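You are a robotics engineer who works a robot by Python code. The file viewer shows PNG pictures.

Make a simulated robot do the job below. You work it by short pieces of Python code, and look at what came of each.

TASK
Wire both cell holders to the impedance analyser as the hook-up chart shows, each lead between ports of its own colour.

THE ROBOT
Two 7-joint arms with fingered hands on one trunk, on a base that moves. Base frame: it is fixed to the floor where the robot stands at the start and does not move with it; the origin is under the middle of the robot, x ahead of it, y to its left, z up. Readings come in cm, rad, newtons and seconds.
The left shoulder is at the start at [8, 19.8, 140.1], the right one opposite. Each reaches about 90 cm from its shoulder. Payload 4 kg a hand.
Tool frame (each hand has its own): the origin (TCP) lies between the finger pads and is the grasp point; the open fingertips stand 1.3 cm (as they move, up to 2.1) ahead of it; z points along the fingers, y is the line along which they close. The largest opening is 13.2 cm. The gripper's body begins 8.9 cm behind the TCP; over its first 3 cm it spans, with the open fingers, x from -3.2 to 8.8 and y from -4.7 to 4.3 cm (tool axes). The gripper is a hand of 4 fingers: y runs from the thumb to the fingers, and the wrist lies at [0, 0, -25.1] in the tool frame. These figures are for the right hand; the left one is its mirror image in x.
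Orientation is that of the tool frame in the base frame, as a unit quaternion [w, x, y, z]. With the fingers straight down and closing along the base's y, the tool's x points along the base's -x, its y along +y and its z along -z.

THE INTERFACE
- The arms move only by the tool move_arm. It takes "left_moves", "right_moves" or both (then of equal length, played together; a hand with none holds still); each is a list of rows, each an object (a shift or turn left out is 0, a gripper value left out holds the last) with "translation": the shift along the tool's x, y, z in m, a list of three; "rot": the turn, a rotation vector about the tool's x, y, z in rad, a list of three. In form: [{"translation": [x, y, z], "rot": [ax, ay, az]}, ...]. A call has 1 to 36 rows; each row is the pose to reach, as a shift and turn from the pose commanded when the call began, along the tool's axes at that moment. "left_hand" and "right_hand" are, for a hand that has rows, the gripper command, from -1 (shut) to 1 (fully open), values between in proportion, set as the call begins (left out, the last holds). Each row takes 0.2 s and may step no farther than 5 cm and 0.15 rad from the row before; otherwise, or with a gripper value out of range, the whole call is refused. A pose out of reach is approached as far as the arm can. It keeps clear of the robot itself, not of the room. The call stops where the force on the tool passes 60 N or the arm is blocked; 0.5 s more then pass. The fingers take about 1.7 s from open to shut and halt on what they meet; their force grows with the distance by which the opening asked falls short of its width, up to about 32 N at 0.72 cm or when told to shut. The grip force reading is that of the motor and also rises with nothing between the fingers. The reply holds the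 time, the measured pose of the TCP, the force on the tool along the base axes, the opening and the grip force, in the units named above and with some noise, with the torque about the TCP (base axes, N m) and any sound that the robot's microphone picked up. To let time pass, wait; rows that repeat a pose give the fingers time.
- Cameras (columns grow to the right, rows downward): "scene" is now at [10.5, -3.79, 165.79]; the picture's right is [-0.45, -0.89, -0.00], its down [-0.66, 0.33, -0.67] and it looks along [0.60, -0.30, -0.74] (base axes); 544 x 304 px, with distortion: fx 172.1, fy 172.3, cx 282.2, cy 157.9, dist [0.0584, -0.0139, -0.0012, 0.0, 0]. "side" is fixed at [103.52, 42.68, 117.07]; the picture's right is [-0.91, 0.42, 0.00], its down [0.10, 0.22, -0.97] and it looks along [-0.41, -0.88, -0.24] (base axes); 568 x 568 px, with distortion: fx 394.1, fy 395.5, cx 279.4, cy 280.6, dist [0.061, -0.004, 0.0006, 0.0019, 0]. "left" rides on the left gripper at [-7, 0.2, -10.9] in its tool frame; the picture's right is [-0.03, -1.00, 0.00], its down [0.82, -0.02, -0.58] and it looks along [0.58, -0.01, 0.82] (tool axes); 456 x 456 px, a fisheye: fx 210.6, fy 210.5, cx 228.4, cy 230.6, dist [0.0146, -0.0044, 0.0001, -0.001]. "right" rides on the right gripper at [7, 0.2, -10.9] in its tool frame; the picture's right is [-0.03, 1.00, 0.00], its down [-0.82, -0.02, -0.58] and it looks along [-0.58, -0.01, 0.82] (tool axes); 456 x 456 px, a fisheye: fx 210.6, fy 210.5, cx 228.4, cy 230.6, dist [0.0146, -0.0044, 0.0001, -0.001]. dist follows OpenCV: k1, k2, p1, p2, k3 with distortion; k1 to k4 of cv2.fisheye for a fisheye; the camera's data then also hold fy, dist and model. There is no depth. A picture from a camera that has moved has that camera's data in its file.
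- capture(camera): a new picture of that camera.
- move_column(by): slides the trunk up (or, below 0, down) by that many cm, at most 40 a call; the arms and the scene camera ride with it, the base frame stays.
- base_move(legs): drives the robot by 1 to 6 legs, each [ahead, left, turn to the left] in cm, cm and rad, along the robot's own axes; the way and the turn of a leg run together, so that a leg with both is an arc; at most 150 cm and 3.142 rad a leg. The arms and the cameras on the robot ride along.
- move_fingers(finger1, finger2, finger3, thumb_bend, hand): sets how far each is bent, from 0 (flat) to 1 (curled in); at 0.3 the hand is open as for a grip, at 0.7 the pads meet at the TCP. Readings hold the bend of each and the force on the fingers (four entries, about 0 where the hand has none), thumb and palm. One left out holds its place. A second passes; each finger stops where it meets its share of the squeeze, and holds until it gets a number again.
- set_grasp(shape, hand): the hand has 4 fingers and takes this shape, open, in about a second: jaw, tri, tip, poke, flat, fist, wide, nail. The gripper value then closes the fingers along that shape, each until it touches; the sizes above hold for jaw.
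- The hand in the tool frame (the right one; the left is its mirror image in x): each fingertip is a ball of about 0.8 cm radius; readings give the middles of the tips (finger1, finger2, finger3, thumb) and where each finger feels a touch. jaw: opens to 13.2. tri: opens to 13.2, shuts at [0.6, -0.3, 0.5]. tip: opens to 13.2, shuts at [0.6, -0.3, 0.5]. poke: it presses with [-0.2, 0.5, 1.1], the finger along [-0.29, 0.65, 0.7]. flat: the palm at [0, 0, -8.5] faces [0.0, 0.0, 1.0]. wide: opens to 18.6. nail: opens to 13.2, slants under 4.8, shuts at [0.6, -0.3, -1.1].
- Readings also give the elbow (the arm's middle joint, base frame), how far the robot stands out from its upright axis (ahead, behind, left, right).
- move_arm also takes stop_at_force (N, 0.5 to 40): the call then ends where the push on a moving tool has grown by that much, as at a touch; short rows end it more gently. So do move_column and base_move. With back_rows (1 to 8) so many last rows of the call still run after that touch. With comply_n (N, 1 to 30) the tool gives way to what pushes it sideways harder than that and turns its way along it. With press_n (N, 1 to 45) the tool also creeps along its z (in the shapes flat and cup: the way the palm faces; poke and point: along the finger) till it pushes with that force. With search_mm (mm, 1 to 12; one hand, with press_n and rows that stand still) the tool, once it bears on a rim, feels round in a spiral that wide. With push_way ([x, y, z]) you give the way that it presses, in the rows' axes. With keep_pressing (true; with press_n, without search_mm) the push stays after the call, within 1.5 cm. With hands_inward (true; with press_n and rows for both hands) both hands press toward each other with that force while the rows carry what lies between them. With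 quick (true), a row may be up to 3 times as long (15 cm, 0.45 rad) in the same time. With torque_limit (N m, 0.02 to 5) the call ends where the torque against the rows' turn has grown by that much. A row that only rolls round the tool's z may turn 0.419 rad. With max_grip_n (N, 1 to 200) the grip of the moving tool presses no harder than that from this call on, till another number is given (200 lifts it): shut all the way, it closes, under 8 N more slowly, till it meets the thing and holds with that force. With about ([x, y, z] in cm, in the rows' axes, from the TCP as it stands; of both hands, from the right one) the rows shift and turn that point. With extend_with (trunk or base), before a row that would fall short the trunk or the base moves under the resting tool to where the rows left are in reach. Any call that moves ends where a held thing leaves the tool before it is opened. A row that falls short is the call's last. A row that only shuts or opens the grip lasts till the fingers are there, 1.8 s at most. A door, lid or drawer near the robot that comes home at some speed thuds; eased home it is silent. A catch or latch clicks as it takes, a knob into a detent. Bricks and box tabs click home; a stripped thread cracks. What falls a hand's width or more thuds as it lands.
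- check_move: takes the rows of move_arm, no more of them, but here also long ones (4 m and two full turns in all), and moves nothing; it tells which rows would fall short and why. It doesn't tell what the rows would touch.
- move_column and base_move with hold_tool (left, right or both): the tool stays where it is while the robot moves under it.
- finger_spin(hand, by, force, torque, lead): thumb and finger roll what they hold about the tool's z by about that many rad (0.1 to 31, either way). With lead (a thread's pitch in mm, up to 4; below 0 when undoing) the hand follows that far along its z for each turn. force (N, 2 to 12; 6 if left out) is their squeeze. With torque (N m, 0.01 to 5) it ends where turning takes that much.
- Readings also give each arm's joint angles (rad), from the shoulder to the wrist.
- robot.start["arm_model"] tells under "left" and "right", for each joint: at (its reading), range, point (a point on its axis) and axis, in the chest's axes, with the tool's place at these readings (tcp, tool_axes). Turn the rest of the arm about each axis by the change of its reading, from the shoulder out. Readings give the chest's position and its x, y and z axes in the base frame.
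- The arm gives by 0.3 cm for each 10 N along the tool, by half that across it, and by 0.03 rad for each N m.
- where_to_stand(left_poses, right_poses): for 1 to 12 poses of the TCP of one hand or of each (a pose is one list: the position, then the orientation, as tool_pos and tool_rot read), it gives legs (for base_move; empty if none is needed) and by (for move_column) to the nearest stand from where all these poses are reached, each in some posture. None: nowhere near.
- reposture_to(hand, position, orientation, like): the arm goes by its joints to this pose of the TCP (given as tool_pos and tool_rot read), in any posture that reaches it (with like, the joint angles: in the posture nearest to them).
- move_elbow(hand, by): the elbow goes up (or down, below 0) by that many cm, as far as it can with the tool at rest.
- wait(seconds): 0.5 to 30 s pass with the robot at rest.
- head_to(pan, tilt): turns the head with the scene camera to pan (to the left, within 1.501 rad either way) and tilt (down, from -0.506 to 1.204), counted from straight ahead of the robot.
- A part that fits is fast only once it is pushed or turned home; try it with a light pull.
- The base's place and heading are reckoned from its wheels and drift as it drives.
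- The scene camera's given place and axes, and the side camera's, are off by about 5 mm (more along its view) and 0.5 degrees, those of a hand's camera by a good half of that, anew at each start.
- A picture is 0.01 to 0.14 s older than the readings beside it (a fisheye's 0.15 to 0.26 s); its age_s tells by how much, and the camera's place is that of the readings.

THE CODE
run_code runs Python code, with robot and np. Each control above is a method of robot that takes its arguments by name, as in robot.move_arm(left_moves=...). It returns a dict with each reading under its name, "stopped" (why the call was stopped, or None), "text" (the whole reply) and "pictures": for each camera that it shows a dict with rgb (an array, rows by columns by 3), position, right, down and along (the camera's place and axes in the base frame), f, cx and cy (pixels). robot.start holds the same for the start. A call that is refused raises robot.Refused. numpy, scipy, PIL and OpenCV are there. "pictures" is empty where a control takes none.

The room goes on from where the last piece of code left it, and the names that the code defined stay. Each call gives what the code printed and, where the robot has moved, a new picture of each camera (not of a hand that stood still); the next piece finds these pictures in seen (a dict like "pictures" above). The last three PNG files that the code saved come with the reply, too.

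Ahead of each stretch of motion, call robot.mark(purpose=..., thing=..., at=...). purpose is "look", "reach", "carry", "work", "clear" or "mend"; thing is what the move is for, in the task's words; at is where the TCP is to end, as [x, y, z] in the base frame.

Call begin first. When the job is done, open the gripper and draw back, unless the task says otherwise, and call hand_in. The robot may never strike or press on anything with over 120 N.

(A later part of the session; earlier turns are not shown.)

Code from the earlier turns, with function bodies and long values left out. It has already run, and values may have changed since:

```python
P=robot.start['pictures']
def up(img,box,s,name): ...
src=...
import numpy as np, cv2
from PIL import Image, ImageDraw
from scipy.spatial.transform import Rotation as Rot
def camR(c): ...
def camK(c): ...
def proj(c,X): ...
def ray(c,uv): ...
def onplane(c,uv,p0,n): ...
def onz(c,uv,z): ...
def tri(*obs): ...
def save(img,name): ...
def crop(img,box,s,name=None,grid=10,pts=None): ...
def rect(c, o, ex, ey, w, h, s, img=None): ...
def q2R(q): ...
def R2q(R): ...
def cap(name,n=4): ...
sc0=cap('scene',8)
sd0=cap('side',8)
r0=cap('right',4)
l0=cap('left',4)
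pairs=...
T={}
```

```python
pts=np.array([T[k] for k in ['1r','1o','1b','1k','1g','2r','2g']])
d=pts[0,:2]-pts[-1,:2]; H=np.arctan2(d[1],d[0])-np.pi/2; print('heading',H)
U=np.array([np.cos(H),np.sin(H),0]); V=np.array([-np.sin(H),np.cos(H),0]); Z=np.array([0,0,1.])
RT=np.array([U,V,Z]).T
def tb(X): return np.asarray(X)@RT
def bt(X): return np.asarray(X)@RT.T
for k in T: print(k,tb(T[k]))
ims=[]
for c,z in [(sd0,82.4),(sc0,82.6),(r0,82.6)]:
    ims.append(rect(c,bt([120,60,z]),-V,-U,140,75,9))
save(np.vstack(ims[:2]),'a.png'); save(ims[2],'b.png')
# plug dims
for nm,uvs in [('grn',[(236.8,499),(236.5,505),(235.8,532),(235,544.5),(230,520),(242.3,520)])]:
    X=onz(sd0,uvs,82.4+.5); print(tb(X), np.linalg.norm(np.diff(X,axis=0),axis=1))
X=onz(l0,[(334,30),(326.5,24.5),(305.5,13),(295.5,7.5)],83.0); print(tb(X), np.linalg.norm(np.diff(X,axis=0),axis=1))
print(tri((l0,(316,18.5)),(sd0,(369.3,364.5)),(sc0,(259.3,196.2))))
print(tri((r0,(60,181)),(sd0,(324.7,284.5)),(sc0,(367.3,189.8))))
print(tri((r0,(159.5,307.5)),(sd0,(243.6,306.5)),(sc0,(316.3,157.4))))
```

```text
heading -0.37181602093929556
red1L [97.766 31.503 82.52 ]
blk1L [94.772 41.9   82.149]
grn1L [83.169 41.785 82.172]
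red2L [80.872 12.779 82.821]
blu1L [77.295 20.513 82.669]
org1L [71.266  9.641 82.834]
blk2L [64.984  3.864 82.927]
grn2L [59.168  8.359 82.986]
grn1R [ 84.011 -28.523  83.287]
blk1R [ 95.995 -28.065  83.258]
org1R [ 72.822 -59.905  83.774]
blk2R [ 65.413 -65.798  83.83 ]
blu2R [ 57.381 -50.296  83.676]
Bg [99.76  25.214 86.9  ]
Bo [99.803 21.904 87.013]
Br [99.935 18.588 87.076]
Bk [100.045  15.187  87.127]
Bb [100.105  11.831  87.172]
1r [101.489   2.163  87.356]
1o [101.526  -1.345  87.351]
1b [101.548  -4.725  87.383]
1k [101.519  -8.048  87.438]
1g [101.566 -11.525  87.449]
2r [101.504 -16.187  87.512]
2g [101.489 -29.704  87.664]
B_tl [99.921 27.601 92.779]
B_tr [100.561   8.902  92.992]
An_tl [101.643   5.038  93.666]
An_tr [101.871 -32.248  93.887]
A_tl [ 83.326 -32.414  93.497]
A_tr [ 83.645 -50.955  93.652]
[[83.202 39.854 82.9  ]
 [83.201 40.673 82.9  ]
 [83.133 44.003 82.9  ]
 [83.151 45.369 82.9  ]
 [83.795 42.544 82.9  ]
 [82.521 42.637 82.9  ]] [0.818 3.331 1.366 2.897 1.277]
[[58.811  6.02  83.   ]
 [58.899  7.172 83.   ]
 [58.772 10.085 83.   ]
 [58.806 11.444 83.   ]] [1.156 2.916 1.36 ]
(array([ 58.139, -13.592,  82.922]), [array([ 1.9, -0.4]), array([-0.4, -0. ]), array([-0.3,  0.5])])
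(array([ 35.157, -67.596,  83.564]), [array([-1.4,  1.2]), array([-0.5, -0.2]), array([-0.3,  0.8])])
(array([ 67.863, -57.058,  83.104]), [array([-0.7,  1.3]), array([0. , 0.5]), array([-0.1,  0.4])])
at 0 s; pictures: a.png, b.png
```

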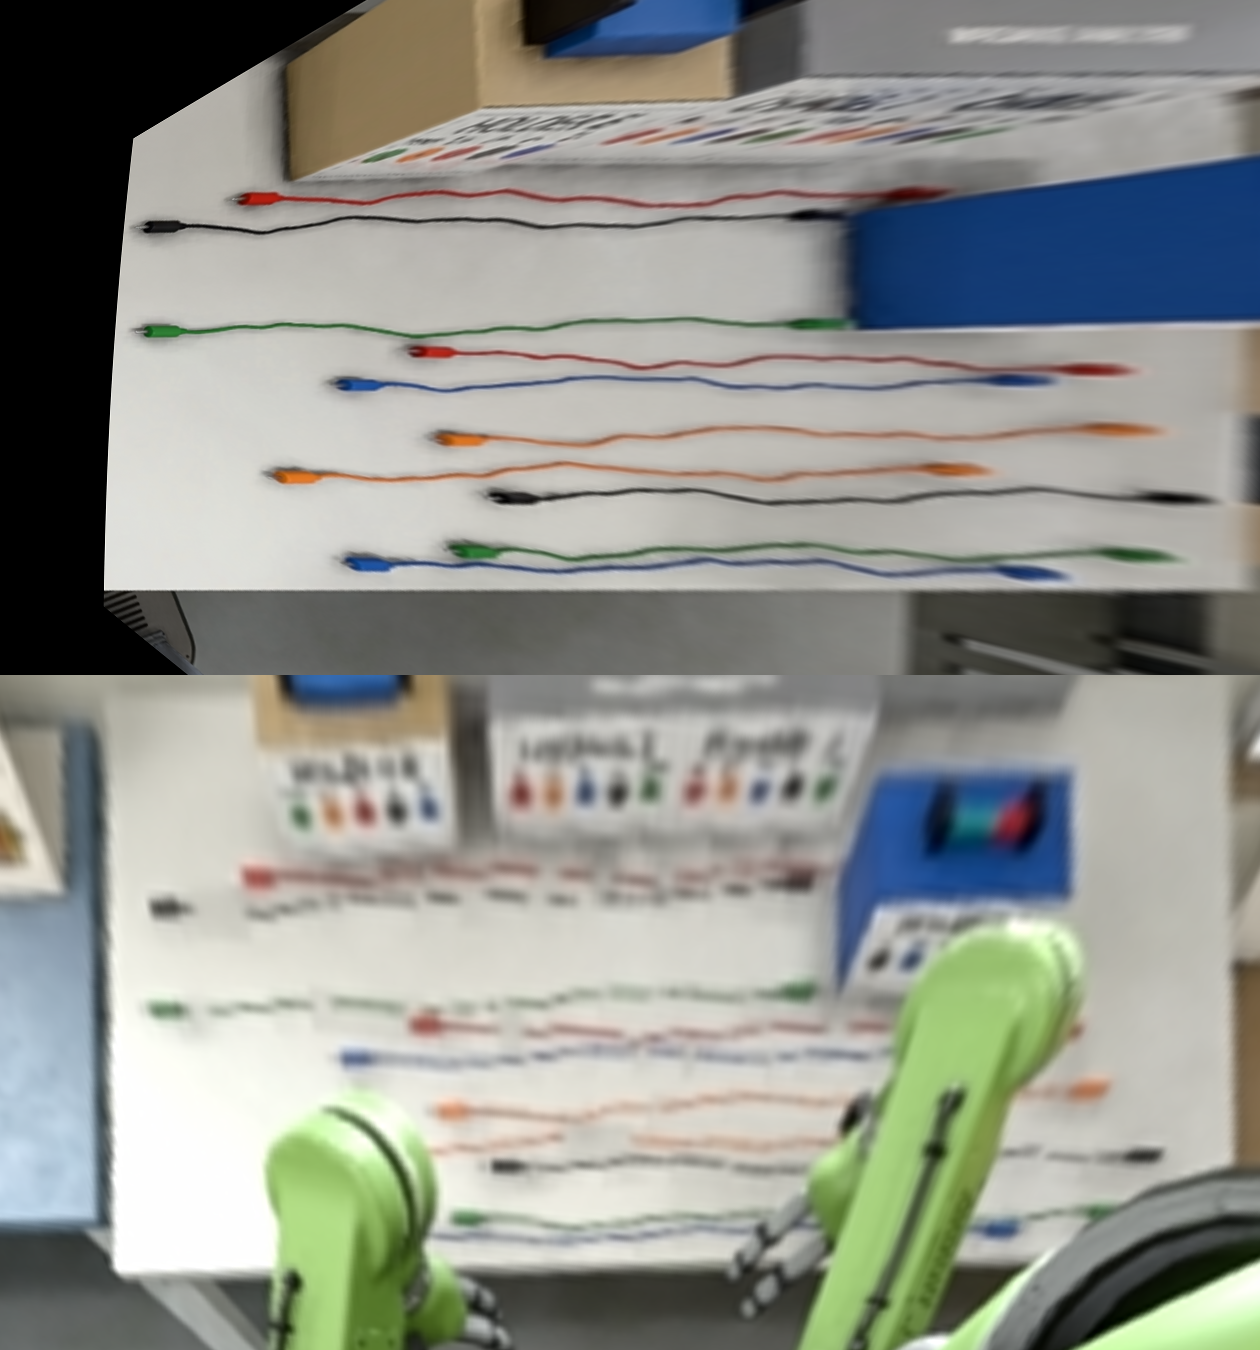

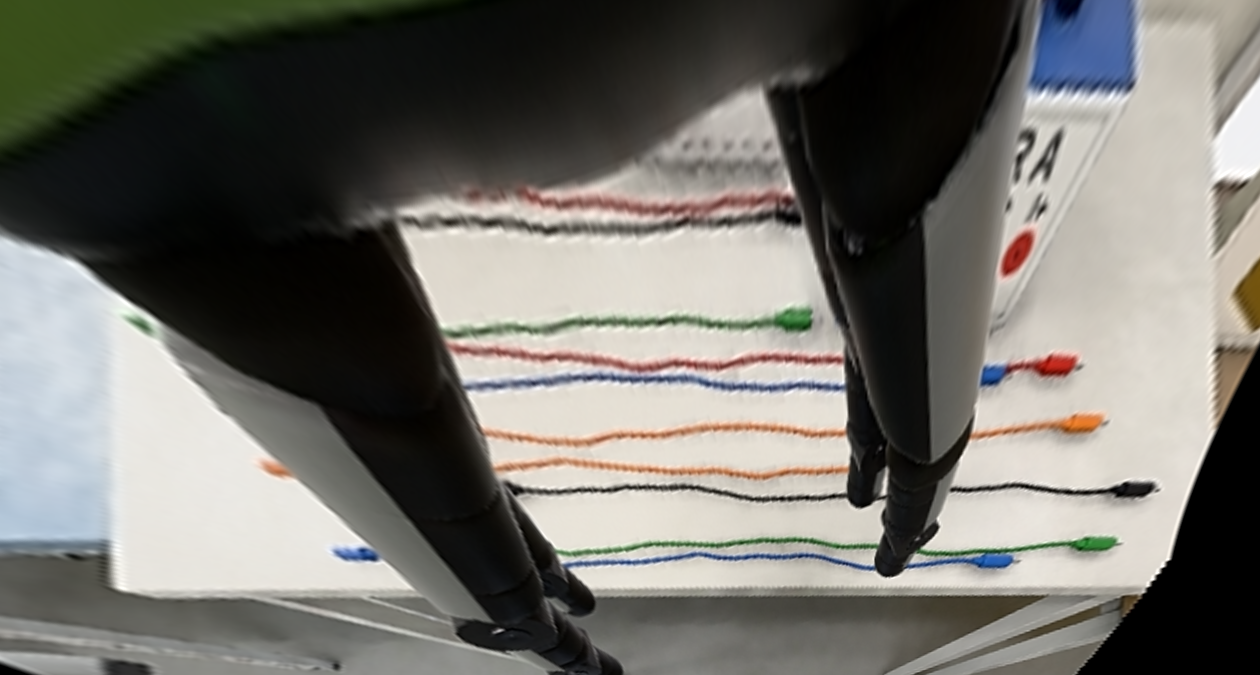

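```python
src2=r'''
AM=robot.start['arm_model']
def fk(hand,q):
    m=AM[hand]; R=np.eye(3); t=np.zeros(3); pts=[]; axs=[]
    for i in range(7):
        a=np.array(m['axis'][i],float); a/=np.linalg.norm(a); p=np.array(m['point'][i],float)
        pts.append(R@p+t); axs.append(R@a)
        th=q[i]-m['at'][i]
        K=np.array([[0,-a[2],a[1]],[a[2],0,-a[0]],[-a[1],a[0],0]])
        Ri=np.eye(3)+np.sin(th)*K+(1-np.cos(th))*K@K
        t=R@(p-Ri@p)+t; R=R@Ri
    return R@np.array(m['tcp'])+t, R@np.array(m['tool_axes']).T, np.array(pts), np.array(axs)
def ik(hand,p,Rd,q0,it=60,marg=0.02):
    rg=np.array(AM[hand]['range']); q=np.clip(np.array(q0,float),rg[:,0]+marg,rg[:,1]-marg)
    for k in range(it):
        pp,R,pts,axs=fk(hand,q)
        e=np.r_[(p-pp)/30,Rot.from_matrix(Rd@R.T).as_rotvec()]
        if np.linalg.norm(e)<1e-3: break
        J=np.vstack([np.cross(axs,pp-pts).T/30,axs.T])
        free=np.ones(7,bool)
        for _ in range(3):
            Jf=J*free; dq=Jf.T@np.linalg.solve(Jf@Jf.T+1e-3*np.eye(6),e)
            bad=((q+dq<rg[:,0]+marg)&(dq<0)&(q<rg[:,0]+marg+1e-6))|((q+dq>rg[:,1]-marg)&(dq>0)&(q>rg[:,1]-marg-1e-6))
            if not (bad&free).any(): break
            free&=~bad
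        dq*=min(1,0.3/max(np.abs(dq).max(),1e-9))
        q=np.clip(q+dq,rg[:,0]+marg,rg[:,1]-marg)
    return q,np.linalg.norm(e)
def toolR(hand,yaw,tilt,roll=0,camback=True):
    # table frame. plug axis a (pin direction) at yaw from +u; wrist leans back over the cord by tilt; roll>0 leans the wrist to the plug's left
    a=np.array([np.cos(yaw),np.sin(yaw),0]); l=np.array([-np.sin(yaw),np.cos(yaw),0])
    dn=-np.array([0,0,1.])*np.cos(roll)-l*np.sin(roll)
    z=dn*np.cos(tilt)+a*np.sin(tilt); f=a*np.cos(tilt)-dn*np.sin(tilt)
    sg=(-1 if hand=='right' else 1)*(1 if camback else -1)
    x=sg*f; y=np.cross(z,x)
    return np.array([x,y,z]).T
'''
open('k.py','w').write(src2); exec(src2)
print(tb(onplane(sd0,[(200.5,268.7),(246,268.3),(201.5,302.7),(246,302.3)],bt([0,-32.4,0]),V)))
print(tb(onplane(sd0,[(5,377),(112,370.5),(16,448),(118.5,439.5)],bt([0,27.6,0]),V)))
print(tb(onz(sd0,[(197.5,297),(259.5,280.5),(263.3,286.3),(294.3,291),(313.8,276.5),(353,426.5),(398.3,396.5)],83.2)))
def track(hand,poses,stand,q0):
    q=q0; out=[]
    for (p,R) in poses:
        q,e=ik(hand,np.array(p)-np.array(stand),R,q); out.append((e,q))
    return out
for camback in [True,False]:
  for hand,pk,pt,ys in [('left',[(95,42),(83,42),(57.5,19.5)],(98,25),1),('right',[(96,-28),(78,-49.5),(57.5,-50)],(99.5,-11.5),-1)]:
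    for stand in [(30,0,135),(35,0,130)]:
      for p in pk:
        rng=np.random.default_rng(0); rg=np.array(AM[hand]['range']); found=[]
        for tr in range(12):
            q0=rng.uniform(rg[:,0],rg[:,1]) if tr else AM[hand]['at']
            poses=[((p[0]+(pt[0]-p[0])*s,p[1]+(pt[1]-p[1])*s,83.2+4*s),toolR(hand,ys*np.pi/2*(1-s),0.5,0,camback)) for s in np.linspace(0,1,7)]
            o=track(hand,poses,stand,q0)
            if max(e for e,q in o)<2e-3: found.append((o[0][1],o[-1][1]))
        print(camback,hand,stand,p,len(found), found[0] if found else '')
```

```text
[[ 95.895 -32.4    93.36 ]
 [ 83.146 -32.4    93.293]
 [ 96.085 -32.4    83.402]
 [ 83.351 -32.4    83.248]]
[[113.033  27.6    92.467]
 [ 99.886  27.6    92.732]
 [113.104  27.6    82.133]
 [ 99.919  27.6    82.448]]
[[ 98.109 -39.008  83.2  ]
 [ 78.99  -58.337  83.2  ]
 [ 77.859 -50.261  83.2  ]
 [ 68.104 -43.756  83.2  ]
 [ 58.878 -63.083  83.2  ]
 [ 67.175  28.119  83.2  ]
 [ 57.854  20.564  83.2  ]]
True left (30, 0, 135) (95, 42) 0 
True left (30, 0, 135) (83, 42) 5 (array([ 0.22 ,  0.31 ,  0.128,  1.247,  0.125, -1.906,  0.365]), array([ 0.107,  0.393,  0.114,  1.267,  0.496, -1.52 , -1.236]))
True left (30, 0, 135) (57.5, 19.5) 2 (array([-0.563, -0.109, -0.428,  2.33 ,  0.727, -2.753,  1.599]), array([ 0.107,  0.592, -0.29 ,  1.488,  0.503, -1.539, -1.228]))
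True left (35, 0, 130) (95, 42) 4 (array([ 0.191,  0.584,  0.072,  1.042,  0.14 , -1.942,  0.403]), array([ 0.119,  0.226,  0.209,  1.56 ,  0.624, -1.812, -1.112]))
True left (35, 0, 130) (83, 42) 5 (array([ 0.246,  0.001,  0.489,  1.367,  0.234, -2.111,  0.372]), array([ 0.119,  0.117,  0.434,  1.412,  0.604, -1.767, -1.134]))
True left (35, 0, 130) (57.5, 19.5) 2 (array([-0.703, -1.128,  1.131,  1.659,  0.651, -2.594,  1.66 ]), array([ 0.119,  0.06 ,  0.554,  1.325,  0.59 , -1.735, -1.15 ]))
True right (30, 0, 135) (96, -28) 0 
True right (30, 0, 135) (78, -49.5) 6 (array([ 0.417, -0.057,  0.835,  0.792,  0.032, -1.646,  0.124]), array([-0.163,  0.24 ,  0.693,  0.678,  0.285, -1.319, -1.02 ]))
True right (30, 0, 135) (57.5, -50) 4 (array([ 0.75 , -0.718,  0.94 ,  1.415,  0.082, -1.549, -0.256]), array([-0.163,  0.249,  0.66 ,  0.711,  0.289, -1.331, -1.016]))
True right (35, 0, 130) (96, -28) 3 (array([-0.069,  0.383,  0.761,  0.36 ,  0.102, -1.878,  0.691]), array([-0.181, -0.07 ,  1.039,  0.799,  0.354, -1.519, -0.942]))
True right (35, 0, 130) (78, -49.5) 5 (array([ 0.469, -0.316,  1.049,  0.994,  0.122, -1.805,  0.078]), array([-0.181, -0.039,  0.946,  0.894,  0.372, -1.561, -0.929]))
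True right (35, 0, 130) (57.5, -50) 4 (array([ 0.896, -0.894,  1.031,  1.612,  0.173, -1.622, -0.406]), array([-0.18 , -0.028,  0.915,  0.924,  0.377, -1.574, -0.924]))
False left (30, 0, 135) (95, 42) 0 
False left (30, 0, 135) (83, 42) 3 (array([ 0.22 ,  0.342,  0.06 ,  1.289,  2.037,  1.913, -0.868]), array([ 0.106,  0.401,  0.098,  1.277,  2.749,  1.522, -2.124]))
False left (30, 0, 135) (57.5, 19.5) 2 (array([-0.563, -0.437,  0.21 ,  2.001,  1.525,  2.702, -0.739]), array([ 0.106,  0.421,  0.054,  1.304,  2.747,  1.526, -2.126]))
False left (35, 0, 130) (95, 42) 3 (array([ 0.191,  0.596,  0.046,  1.059,  2.017,  1.946, -0.864]), array([ 0.119,  0.206,  0.249,  1.535,  2.633,  1.805, -2.244]))
False left (35, 0, 130) (83, 42) 3 (array([ 0.246,  0.135,  0.211,  1.554,  1.89 ,  2.171, -1.131]), array([ 0.119,  0.208,  0.245,  1.538,  2.632,  1.806, -2.245]))
False left (35, 0, 130) (57.5, 19.5) 2 (array([-0.703, -0.957,  0.878,  1.83 ,  1.449,  2.83 , -0.706]), array([ 0.118,  0.04 ,  0.597,  1.293,  2.67 ,  1.724, -2.211]))
False right (30, 0, 135) (96, -28) 0 
False right (30, 0, 135) (78, -49.5) 1 (array([ 0.417,  0.385, -0.182,  1.533,  2.104,  1.846, -1.029]), array([-0.163,  0.598, -0.179,  1.332,  2.627,  1.495, -1.836]))
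False right (30, 0, 135) (57.5, -50) 2 (array([ 0.75 , -0.112, -0.201,  2.131,  2.232,  1.772, -1.326]), array([-0.163,  0.62 , -0.222,  1.353,  2.627,  1.495, -1.836]))
False right (35, 0, 130) (96, -28) 2 (array([-0.07 ,  0.809, -0.37 ,  1.263,  1.902,  2.132, -0.738]), array([-0.181,  0.546, -0.321,  1.764,  2.49 ,  1.809, -1.971]))
False right (35, 0, 130) (78, -49.5) 2 (array([ 0.469,  0.324, -0.283,  1.9  ,  1.988,  2.084, -1.288]), array([-0.181,  0.517, -0.265,  1.737,  2.489,  1.811, -1.972]))
False right (35, 0, 130) (57.5, -50) 2 (array([ 0.896, -0.246, -0.08 ,  2.297,  2.223,  1.908, -1.572]), array([-0.181,  0.424, -0.079,  1.644,  2.49 ,  1.808, -1.971]))
at 0 s; pictures: none, as the robot has not moved
```

```python
robot.mark(purpose="reach",thing="leads",at=[34,-40,98.7])
r=robot.set_grasp(shape='nail',hand='right'); print(r['text'])
```

```text
t: 0.9
left_tool_pos: [38.69, -3.35, 98.6]
left_tool_rot: [-0.001, 0.0, 1.0, 0.0]
left_contact_force: [0.1, -0.5, -0.7]
left_ft_torque: [0.03, 0.02, -0.01]
left_opening: 13.15
left_gripper_force: 0.0
left_shape: jaw
left_bend: [0.3, 0.3, 0.3, 0.3]
left_finger forces: [0.0, 0.1, 0.0, 0.0, 0.0, 0.1]
left_fingertips: [[-1.8, 7.42, 0.48], [1.75, 7.36, 0.46], [1.8, -7.37, 0.51], [-1.78, -7.35, 0.51]]
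left_joint angles: [-0.644, -0.223, 0.897, 1.382, 1.857, 2.848, -2.211]
left_elbow: [15.34, 14.23, 112.62]
right_tool_pos: [34.08, -40.03, 98.77]
right_tool_rot: [-0.001, 0.0, 1.0, 0.0]
right_contact_force: [-0.5, -0.3, 1.0]
right_ft_torque: [-0.03, 0.01, 0.01]
right_opening: 13.2
right_gripper_force: 0.1
right_shape: nail
right_bend: [0.3, 0.3, 0.3, 0.3]
right_finger forces: [0.1, 0.1, 0.0, 0.1, 0.0, 0.1]
right_fingertips: [[1.76, 7.45, 0.52], [-1.72, 7.36, 0.48], [-1.78, -7.45, 0.49], [1.77, -7.36, 0.45]]
right_joint angles: [0.66, -0.705, 1.433, 1.183, 0.956, -2.463, -1.274]
right_elbow: [10.39, -21.57, 117.15]
trunk travel left (down, up): [-81.0, 3.0]
robot x, y, heading: [0.08, -0.11, 0.001]
stands out: [48.2, 27.5, 30.1, 48.3]
chest position: [0.05, -0.13, 140.13]
chest axes: [[1.0, 0.0, -0.0012], [0.0, 1.0, 0.0008], [0.0012, -0.0008, 1.0]]
head pan, tilt: [-0.463, 0.833]
at 1 s; pictures: scene, side
```

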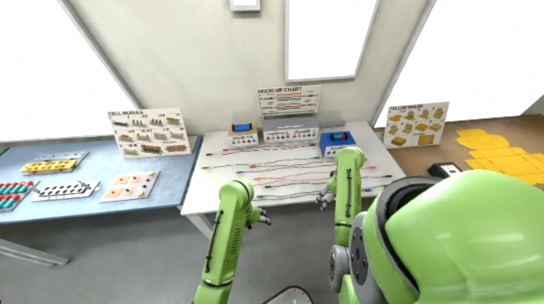

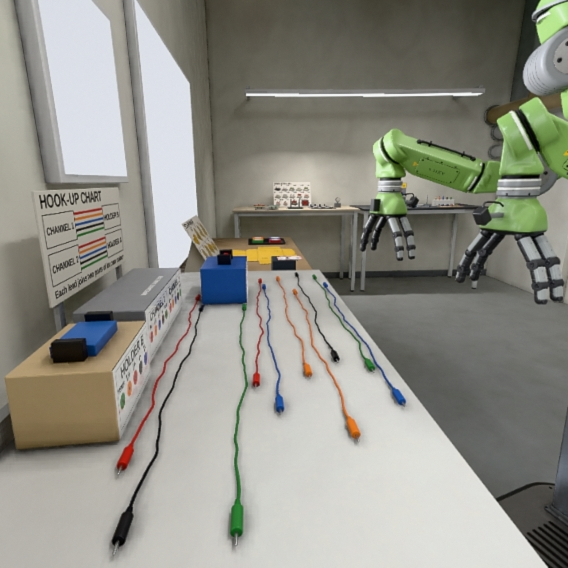

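```python
src3=r'''
from scipy.spatial.transform import Slerp
from scipy.interpolate import PchipInterpolator
LAST={}; CMD={}
def upd(r,hands=()):
    LAST.clear(); LAST.update(r)
    for h in hands: CMD[h]=meas(h)
    return r
def meas(h,r=None):
    r=r or LAST
    return np.array(r[h+'_tool_pos'],float), q2R(r[h+'_tool_rot'])
def op2g(o): return float(np.clip(o/13.2*2-1,-1,1))
def dense(p0,R0,wps,rad=3.0):
    # polyline with rounded corners; wps: list of (p,R) in base frame
    P=[np.array(p0)]+[np.array(w[0],float) for w in wps]; Rs=[R0]+[w[1] for w in wps]
    rv=[np.zeros(3)]
    segs=[]
    for i in range(len(P)-1):
        d=Rot.from_matrix(Rs[i+1]@Rs[i].T).as_rotvec()
        segs.append((P[i+1]-P[i],d,max(np.linalg.norm(P[i+1]-P[i]),np.linalg.norm(d)*30,1e-3)))
    def at(i,s): return P[i]+segs[i][0]*s, Rot.from_rotvec(segs[i][1]*s).as_matrix()@Rs[i]
    def mix(a,b,s): return a[0]+(b[0]-a[0])*s, Rot.from_rotvec(Rot.from_matrix(b[1]@a[1].T).as_rotvec()*s).as_matrix()@a[1]
    out=[]
    n=len(segs)
    for i in range(n):
        a=0 if i==0 else min(rad,.5*segs[i][2],.5*segs[i-1][2])/segs[i][2]
        b=1 if i==n-1 else 1-min(rad,.5*segs[i][2],.5*segs[i+1][2])/segs[i][2]
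        for s in np.linspace(a,b,30): out.append(at(i,s))
        if i<n-1:
            A=at(i,b); B=at(i,1); C=at(i+1,min(rad,.5*segs[i][2],.5*segs[i+1][2])/segs[i+1][2])
            for s in np.linspace(0,1,14)[1:-1]: out.append(mix(mix(A,B,s),mix(B,C,s),s))
    return out
def sample(D,n=None,step=3.5,rstep=0.12,ease=True):
    c=[0]
    for a,b in zip(D[:-1],D[1:]):
        c.append(c[-1]+max(np.linalg.norm(a[0]-b[0])/step,Rot.from_matrix(a[1].T@b[1]).magnitude()/rstep,1e-7))
    c=np.array(c)
    need=max(1,int(np.ceil(c[-1]+(1.2 if ease and c[-1]>1.5 else 0))))
    if n is None: return need
    w=np.ones(n)
    if ease and n>3: w[0]=.55; w[-1]=.35; w[-2]=.8
    s=np.cumsum(w)/w.sum()*c[-1]; out=[]
    for x in s:
        i=min(np.searchsorted(c,x,side='right')-1,len(D)-2); f=np.clip((x-c[i])/(c[i+1]-c[i]),0,1)
        a,b=D[i],D[i+1]
        out.append((a[0]+(b[0]-a[0])*f, Rot.from_rotvec(Rot.from_matrix(b[1]@a[1].T).as_rotvec()*f).as_matrix()@a[1]))
    return out
def torows(h,S):
    p0,R0=CMD[h]
    return [dict(translation=[float(x) for x in R0.T@(p-p0)/100],rot=[float(x) for x in Rot.from_matrix(R0.T@R).as_rotvec()]) for p,R in S]
def brief(r,hands):
    for h in hands:
        p,R=meas(h,r)
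        print(h,'t',r['t'],'pos',tb(p),'F',tb(r[h+'_contact_force']),'open',r[h+'_opening'],'grip',r[h+'_gripper_force'],'ff',r[h+'_finger forces'],'q',r[h+'_joint angles'])
    if r['stopped']: print('STOPPED',r['stopped'])
    for l in r['text'].split('\n'):
        k=l.split(':')[0]
        if k not in robot.start and l.strip() and not l.startswith('at '): print('  >',l)
def go(left=None,right=None,lo=None,ro=None,step=3.5,rstep=0.12,rad=3.0,hold=0,check=False,base=False,ease=True,quiet=False,**kw):
    W={'left':left,'right':right}; D={}
    for h in W:
        if W[h] is not None:
            w=W[h] if base else [(bt(p),RT@R) for p,R in W[h]]
            D[h]=dense(*CMD[h],w,rad)
    n=max(sample(D[h],None,step,rstep,ease) for h in D)
    S={h:sample(D[h],n,step,rstep,ease) for h in D}
    for h in S: S[h]+= [S[h][-1]]*hold
    n+=hold
    if check:
        k=max(1,int(np.ceil(n/36)))
        r=robot.check_move(**{h+'_moves':torows(h,S[h][::-1][::k][::-1]) for h in S}); print(n,r['text']); return r
    for i in range(0,n,36):
        a={h+'_moves':torows(h,S[h][i:i+36]) for h in S}
        if lo is not None and 'left' in S: a['left_hand']=op2g(lo)
        if ro is not None and 'right' in S: a['right_hand']=op2g(ro)
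        r=upd(robot.move_arm(**a,**kw))
        for h in S:
            tgt=S[h][min(i+36,n)-1]; m=meas(h)
            if r['stopped'] or 'press_n' in kw or 'comply_n' in kw or np.linalg.norm(m[0]-tgt[0])>1.0: CMD[h]=m
            else: CMD[h]=tgt
        if r['stopped']: break
    if not quiet: brief(r,list(S))
    return r
def cur(h):
    return tb(CMD[h][0]), RT.T@CMD[h][1]
'''
open('m.py','w').write(src3); exec(src3)
upd(r,['left','right'])
Rr=toolR('right',-np.pi/2,0.45)
robot.mark(purpose="reach",thing="leads",at=[44,-34,107])
go(right=[(np.array([44,-34,107.]),Rr)],base=True,check=True)
r=go(right=[(np.array([44,-34,107.]),Rr)],base=True,ro=2.4)
print(r['text'])
```

```text
15 every row is in reach
right fingertips at the last pose, as now bent (base frame): [[51.3, -32.4, 105.8], [51.3, -35.7, 107.3], [36.5, -35.7, 107.3], [36.5, -32.5, 105.7]]
right t 4.9 pos [ 53.323 -15.496 106.87 ] F [-0.28  -0.109  0.5  ] open 2.22 grip 0.0 ff [0.0, 0.0, 0.0, 0.1, 0.0, 0.0] q [0.084, -0.609, 1.63, 0.976, 0.471, -2.461, 0.686]
  > right joints allow a turn about the tool's z of: [2.269, -3.84]
t: 4.9
left_tool_pos: [38.76, -3.13, 98.75]
left_tool_rot: [-0.001, 0.0, 1.0, 0.0]
left_contact_force: [-0.9, -0.3, 0.2]
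left_ft_torque: [0.01, 0.01, -0.04]
left_opening: 13.15
left_gripper_force: 0.1
left_shape: jaw
left_bend: [0.3, 0.3, 0.3, 0.3]
left_finger forces: [0.1, 0.0, 0.0, 0.0, 0.1, 0.1]
left_fingertips: [[-1.8, 7.42, 0.48], [1.75, 7.36, 0.46], [1.8, -7.37, 0.51], [-1.78, -7.35, 0.51]]
left_joint angles: [-0.644, -0.255, 0.969, 1.333, 1.892, 2.812, -2.176]
left_elbow: [15.48, 14.21, 113.03]
right_tool_pos: [44.05, -33.81, 106.87]
right_tool_rot: [0.161, 0.687, 0.69, -0.158]
right_contact_force: [-0.3, 0.0, 0.5]
right_ft_torque: [0.02, 0.04, -0.03]
right_opening: 2.22
right_gripper_force: 0.0
right_shape: nail
right_bend: [0.68, 0.68, 0.68, 0.52]
right_finger forces: [0.0, 0.0, 0.0, 0.1, 0.0, 0.0]
right_fingertips: [[1.77, 1.94, -1.14], [-1.83, 1.97, -1.14], [-1.68, -2.0, -1.09], [1.76, -1.92, -1.07]]
right_joint angles: [0.084, -0.609, 1.63, 0.976, 0.471, -2.461, 0.686]
right_elbow: [14.54, -20.25, 120.25]
right joints allow a turn about the tool's z of: [2.269, -3.84]
trunk travel left (down, up): [-81.0, 3.0]
robot x, y, heading: [0.08, -0.11, 0.001]
stands out: [51.1, 27.5, 30.5, 36.2]
chest position: [0.2, -0.07, 139.59]
chest axes: [[1.0, 0.0, -0.0017], [0.0, 1.0, 0.0007], [0.0017, -0.0007, 1.0]]
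head pan, tilt: [-0.463, 0.833]
at 5 s; pictures: scene, right, side
```

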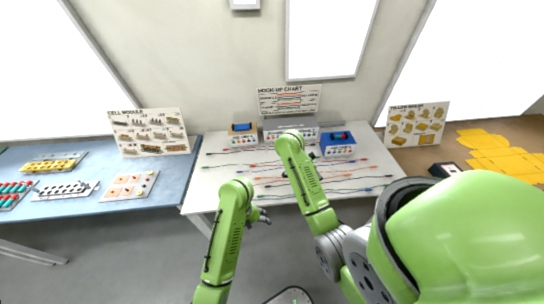

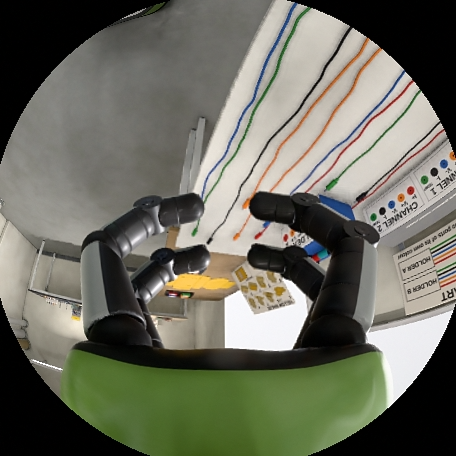

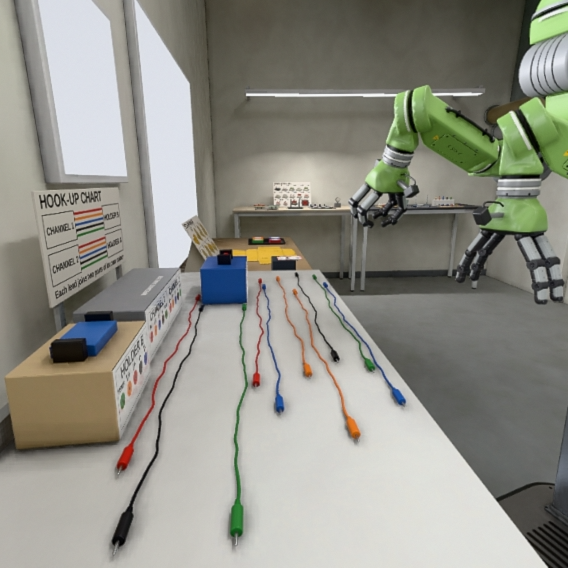

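```python
rn=cap('right',2); sn=cap('side',3)
robot.mark(purpose="reach",thing="leads",at=[42,22,107])
upd(robot.set_grasp(shape='tip',hand='left'))
p0=CMD['left'][0]; p1=np.array([42,22,107.])
wp=[(p0+(p1-p0)*s,toolR('left',np.pi+1.5*np.pi*s,0)) for s in (.25,.5,.75,1)]
go(left=wp,base=True,check=True,rstep=0.14)
```

```text
35 left hand would fall short: row 23, 24, 25, 26, 27, 28, 29, 30, 31, 32, 33, 34, 35 (row 23: joint 3, 7 at its end (1 is at the shoulder); short by 0.5 cm and 2.566 rad; no clear posture reaches the last pose from here; it does with the base 0.0 cm ahead and 10.0 to the left; it does with the tool turned by [0.262, 0.0, 0.0] rad about the base axes; with extend_with the robot looks for a place from which the rows are in reach)
left fingertips at the last pose, as now bent (base frame): [[49.3, 20.3, 106.6], [49.3, 23.9, 106.6], [34.5, 23.9, 106.6], [34.5, 20.3, 106.6]]
at 6 s; pictures: scene, side
```

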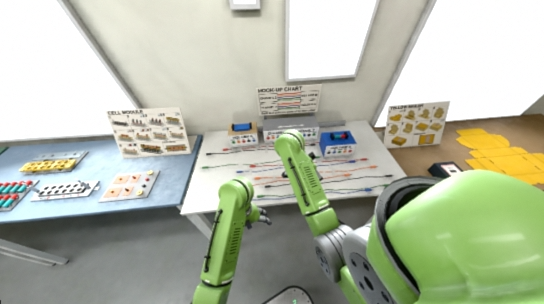

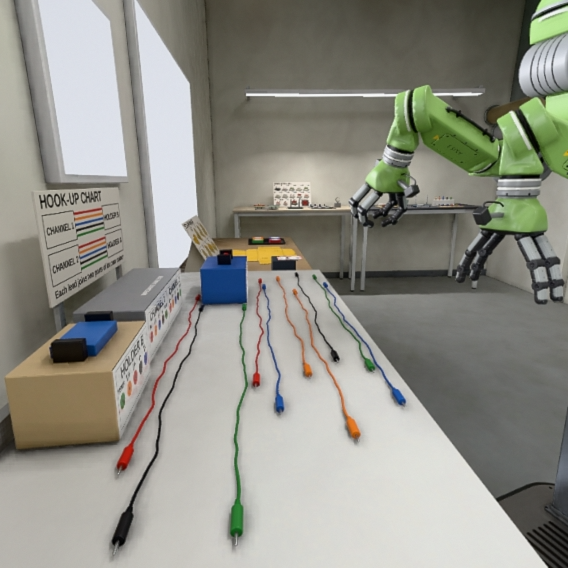

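```python
def chest(r=None):
    r=r or LAST
    return np.array(r['chest position']), np.array(r['chest axes']).T
def sim(hand,S,q0=None,ch=None):
    cp,cR=ch or chest(); q=np.array(LAST[hand+'_joint angles'] if q0 is None else q0); out=[]
    for p,R in S:
        q,e=ik(hand,cR.T@(p-cp),cR.T@R,q); out.append(np.r_[q,e])
    return np.array(out)
for p1 in ([42,22,107.],[52,22,101.],[55,20,100]):
    p1=np.array(p1,float)
    wp=[(p0+(p1-p0)*s,toolR('left',np.pi+1.5*np.pi*s,0)) for s in np.linspace(0,1,13)]
    print(p1); print(sim('left',wp)[::2])
# vertical tool, both branches, at work poses
for hand,pl,ys in [('left',[(95,40,1),(57.5,18,1),(98,25,0),(98,12,0)],1),('right',[(96,-26,1),(57.5,-48,1),(99.5,-11.5,0),(99.5,2,0)],-1)]:
  for stand in [(35,0,135),(35,0,140)]:
    for p in pl:
      for q0 in ([0,0,.5,1.2,.9,-2,0],[0,0,.5,1.2,2.2,2,1]):
        q,e=ik(hand,np.array([p[0],p[1],83.7+4*(1-p[2])])-stand,toolR(hand,ys*p[2]*np.pi/2,0),q0,it=200)
        print(hand,stand,p,q,round(e,3))
```

```text
[ 42.  22. 107.]
[[-0.646 -0.243  0.958  1.332  1.896  2.807 -2.169  0.   ]
 [-0.545 -0.38   1.129  1.305  1.87   2.835 -1.512  0.   ]
 [-0.433 -0.501  1.287  1.269  1.869  2.836 -0.84   0.   ]
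 [-0.313 -0.597  1.421  1.231  1.868  2.837 -0.175  0.   ]
 [-0.188 -0.665  1.537  1.183  1.868  2.837  0.485  0.   ]
 [-0.06  -0.701  1.638  1.119  1.866  2.84   1.141  0.   ]
 [ 0.065 -0.677  1.638  1.114  1.863  2.842  1.799  0.031]]
[ 52.  22. 101.]
[[-0.646 -0.243  0.958  1.332  1.896  2.807 -2.169  0.   ]
 [-0.522 -0.27   0.988  1.336  1.868  2.837 -1.537  0.   ]
 [-0.396 -0.278  1.022  1.311  1.867  2.838 -0.878  0.   ]
 [-0.273 -0.256  1.035  1.276  1.867  2.838 -0.216  0.   ]
 [-0.157 -0.202  1.022  1.235  1.867  2.838  0.453  0.   ]
 [-0.048 -0.116  0.979  1.193  1.866  2.839  1.13   0.   ]
 [ 0.05   0.     0.895  1.16   1.866  2.839  1.816  0.   ]]
[ 55.  20. 100.]
[[-0.646 -0.243  0.958  1.332  1.896  2.807 -2.169  0.   ]
 [-0.523 -0.23   0.945  1.341  1.863  2.842 -1.541  0.   ]
 [-0.402 -0.203  0.942  1.317  1.863  2.842 -0.876  0.   ]
 [-0.287 -0.144  0.912  1.288  1.863  2.842 -0.206  0.   ]
 [-0.18  -0.055  0.85   1.262  1.863  2.842  0.473  0.   ]
 [-0.083  0.066  0.744  1.246  1.863  2.842  1.161  0.   ]
 [ 0.004  0.226  0.573  1.257  1.863  2.842  1.859  0.   ]]
left (35, 0, 135) (95, 40, 1) [ 0.369  0.66   0.225  0.638  0.581 -1.844  0.214] 0.001
left (35, 0, 135) (95, 40, 1) [0.369 0.701 0.11  0.734 2.543 1.874 2.175] 0.0
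left (35, 0, 135) (57.5, 18, 1) [-0.126 -1.014  0.703  1.993  0.702 -2.074  0.828] 0.0
left (35, 0, 135) (57.5, 18, 1) [-0.126 -0.79   0.347  2.208  2.361  2.205  2.487] 0.0
left (35, 0, 135) (98, 25, 0) [ 0.093  0.613  0.237  0.836  0.704 -2.079 -0.959] 0.001
left (35, 0, 135) (98, 25, 0) [0.093 0.57  0.355 0.734 2.457 2.041 0.794] 0.001
left (35, 0, 135) (98, 12, 0) [-0.141  0.623  0.249  0.797  0.692 -2.057 -0.737] 0.0
left (35, 0, 135) (98, 12, 0) [-0.141  0.601  0.309  0.748  2.458  2.039  1.029] 0.001
left (35, 0, 140) (95, 40, 1) [ 0.369  0.83   0.018  0.458  0.456 -1.556  0.089] 0.0
left (35, 0, 140) (95, 40, 1) [ 0.369  0.854 -0.059  0.528  2.674  1.578  2.307] 0.001
left (35, 0, 140) (57.5, 18, 1) [-0.125 -0.932  0.591  1.894  0.604 -1.888  0.73 ] 0.0
left (35, 0, 140) (57.5, 18, 1) [-0.126 -0.76   0.295  2.076  2.495  1.97   2.621] 0.0
left (35, 0, 140) (98, 25, 0) [ 0.093  0.679  0.115  0.731  0.585 -1.85  -1.078] 0.0
left (35, 0, 140) (98, 25, 0) [0.093 0.645 0.216 0.645 2.568 1.821 0.905] 0.0
left (35, 0, 140) (98, 12, 0) [-0.141  0.695  0.121  0.695  0.575 -1.828 -0.854] 0.0
left (35, 0, 140) (98, 12, 0) [-0.141  0.677  0.172  0.649  2.573  1.813  1.144] 0.0
right (35, 0, 135) (96, -26, 1) [ 0.119  0.494  0.357  0.735  0.629 -1.935  0.509] 0.0
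right (35, 0, 135) (96, -26, 1) [0.119 0.56  0.176 0.886 2.487 1.987 2.368] 0.0
right (35, 0, 135) (57.5, -48, 1) [ 1.094 -0.378  0.634  1.585  0.864 -2.336 -0.229] 0.0
right (35, 0, 135) (57.5, -48, 1) [ 1.094 -0.388  0.654  1.572  2.281  2.328  1.188] 0.0
right (35, 0, 135) (99.5, -11.5, 0) [-0.143  0.726  0.18   0.712  0.652 -1.98  -0.777] 0.0
right (35, 0, 135) (99.5, -11.5, 0) [-0.143  0.707  0.236  0.663  2.501  1.962  1.072] 0.0
right (35, 0, 135) (99.5, 2, 0) [-0.365  1.118 -0.103  0.374  0.503 -1.663 -0.704] 0.001
right (35, 0, 135) (99.5, 2, 0) [-0.365  1.125 -0.11   0.368  2.644  1.657  1.437] 0.0
right (35, 0, 140) (96, -26, 1) [ 0.119  0.593  0.202  0.624  0.521 -1.705  0.401] 0.0
right (35, 0, 140) (96, -26, 1) [0.119 0.647 0.051 0.749 2.606 1.743 2.486] 0.0
right (35, 0, 140) (57.5, -48, 1) [ 1.094 -0.327  0.509  1.523  0.723 -2.111 -0.371] 0.0
right (35, 0, 140) (57.5, -48, 1) [ 1.094 -0.331  0.517  1.518  2.419  2.109  1.326] 0.0
right (35, 0, 140) (99.5, -11.5, 0) [-0.143  0.831  0.029  0.573  0.53  -1.725 -0.9  ] 0.0
right (35, 0, 140) (99.5, -11.5, 0) [-0.143  0.817  0.074  0.534  2.62   1.712  1.191] 0.0
right (35, 0, 140) (99.5, 2, 0) [-0.365  1.219 -0.256  0.248  0.399 -1.423 -0.806] 0.073
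right (35, 0, 140) (99.5, 2, 0) [-0.365  1.221 -0.257  0.246  2.746  1.421  1.537] 0.073
at 6 s; pictures: none, as the robot has not moved
```

```python
p1=np.array([52,22,100.5])
wp=[(p0+(p1-p0)*s,toolR('left',np.pi+1.5*np.pi*s,0)) for s in (.25,.5,.75,1)]
robot.mark(purpose="reach",thing="leads",at=list(p1))
c=go(left=wp,base=True,check=True,rstep=0.14)
if 'every row' in c['text']:
    r=go(left=wp,base=True,lo=2.0,rstep=0.14); print(r['text'])
    ln=cap('left',2); sn2=cap('side',4)
    crop(sn2['rgb'],(400,120,568,400),4,'a.png',grid=20)
    crop(ln['rgb'],(60,130,400,380),4,'b.png',grid=20)
```

```text
35 left hand would fall short: row 23, 24, 25, 26, 27, 28, 29, 30, 31, 32, 33, 34, 35 (row 23: joint 3, 7 at its end (1 is at the shoulder); short by 0.4 cm and 2.321 rad; another posture of the arm reaches the last pose; with extend_with the robot looks for a place from which the rows are in reach)
left fingertips at the last pose, as now bent (base frame): [[59.3, 20.3, 100.2], [59.3, 23.9, 100.2], [44.5, 23.9, 100.1], [44.5, 20.3, 100.1]]
at 6 s; pictures: scene, side
```

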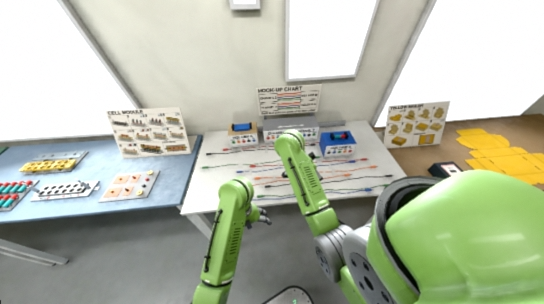

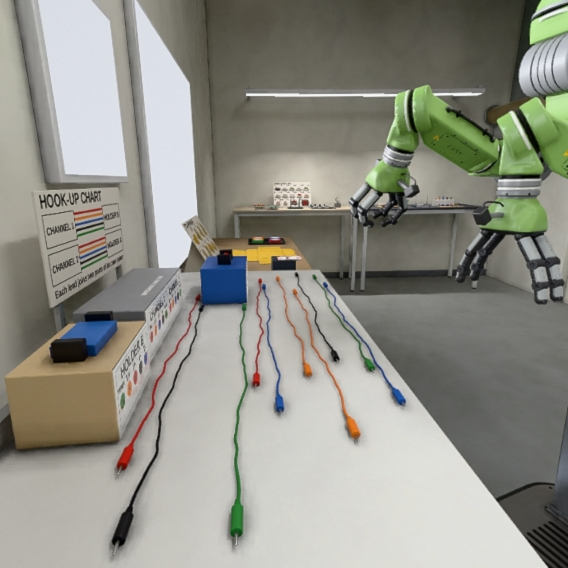

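```python
def torows(h,S):
    p0,R0=CMD[h]; out=[]; prev=np.zeros(3)
    for p,R in S:
        v=Rot.from_matrix(R0.T@R).as_rotvec(); a=np.linalg.norm(v)
        if a>1e-6:
            w=v*(a-2*np.pi)/a
            if np.linalg.norm(w-prev)<np.linalg.norm(v-prev): v=w
        prev=v
        out.append(dict(translation=[float(x) for x in R0.T@(p-p0)/100],rot=[float(x) for x in v]))
    return out
c=go(left=wp,base=True,check=True,rstep=0.14)
if 'every row' in c['text']:
    r=go(left=wp,base=True,lo=2.0,rstep=0.14); print(r['text'])
    ln=cap('left',2); sn2=cap('side',4)
    crop(sn2['rgb'],(400,120,568,400),4,'a.png',grid=20)
    crop(ln['rgb'],(60,130,400,380),4,'b.png',grid=20)
```

```text
35 every row is in reach
left fingertips at the last pose, as now bent (base frame): [[59.3, 20.3, 100.2], [59.3, 23.9, 100.2], [44.5, 23.9, 100.1], [44.5, 20.3, 100.1]]
left t 13.5 pos [ 40.396  39.345 100.58 ] F [ 1.004  0.177 -0.5  ] open 2.09 grip 0.1 ff [0.0, 0.0, 0.0, 0.1, 0.0, 0.0] q [0.054, 0.04, 0.752, 1.276, 1.827, 2.882, 1.773]
  > left joints allow a turn about the tool's z of: [5.236, -1.222]
t: 13.5
left_tool_pos: [51.93, 21.98, 100.58]
left_tool_rot: [0.001, 0.707, 0.707, 0.0]
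left_contact_force: [1.0, -0.2, -0.5]
left_ft_torque: [0.0, 0.0, -0.02]
left_opening: 2.09
left_gripper_force: 0.1
left_shape: tip
left_bend: [0.64, 0.64, 0.64, 0.63]
left_finger forces: [0.0, 0.0, 0.0, 0.1, 0.0, 0.0]
left_fingertips: [[-1.79, 1.84, 0.52], [1.87, 1.72, 0.52], [1.78, -1.79, 0.47], [-1.86, -1.76, 0.49]]
left_joint angles: [0.054, 0.04, 0.752, 1.276, 1.827, 2.882, 1.773]
left_elbow: [22.78, 20.34, 114.27]
right_tool_pos: [43.95, -33.8, 106.87]
right_tool_rot: [0.161, 0.687, 0.69, -0.158]
right_contact_force: [-0.5, -0.1, -0.2]
right_ft_torque: [0.02, 0.0, 0.0]
right_opening: 2.22
right_gripper_force: 0.0
right_shape: nail
right_bend: [0.68, 0.68, 0.68, 0.52]
right_finger forces: [0.0, 0.0, 0.0, 0.0, 0.1, 0.1]
right_fingertips: [[1.77, 1.94, -1.14], [-1.83, 1.97, -1.14], [-1.68, -2.0, -1.09], [1.76, -1.92, -1.07]]
right_joint angles: [0.082, -0.553, 1.494, 1.093, 0.52, -2.532, 0.723]
right_elbow: [14.88, -20.36, 119.38]
left joints allow a turn about the tool's z of: [5.236, -1.222]
trunk travel left (down, up): [-81.0, 3.0]
robot x, y, heading: [0.08, -0.11, 0.001]
stands out: [57.7, 27.5, 27.5, 36.1]
chest position: [0.11, 0.04, 140.46]
chest axes: [[1.0, 0.0, -0.002], [0.0, 1.0, 0.0001], [0.002, -0.0001, 1.0]]
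head pan, tilt: [-0.463, 0.833]
at 14 s; pictures: scene, left, side, a.png, b.png
```

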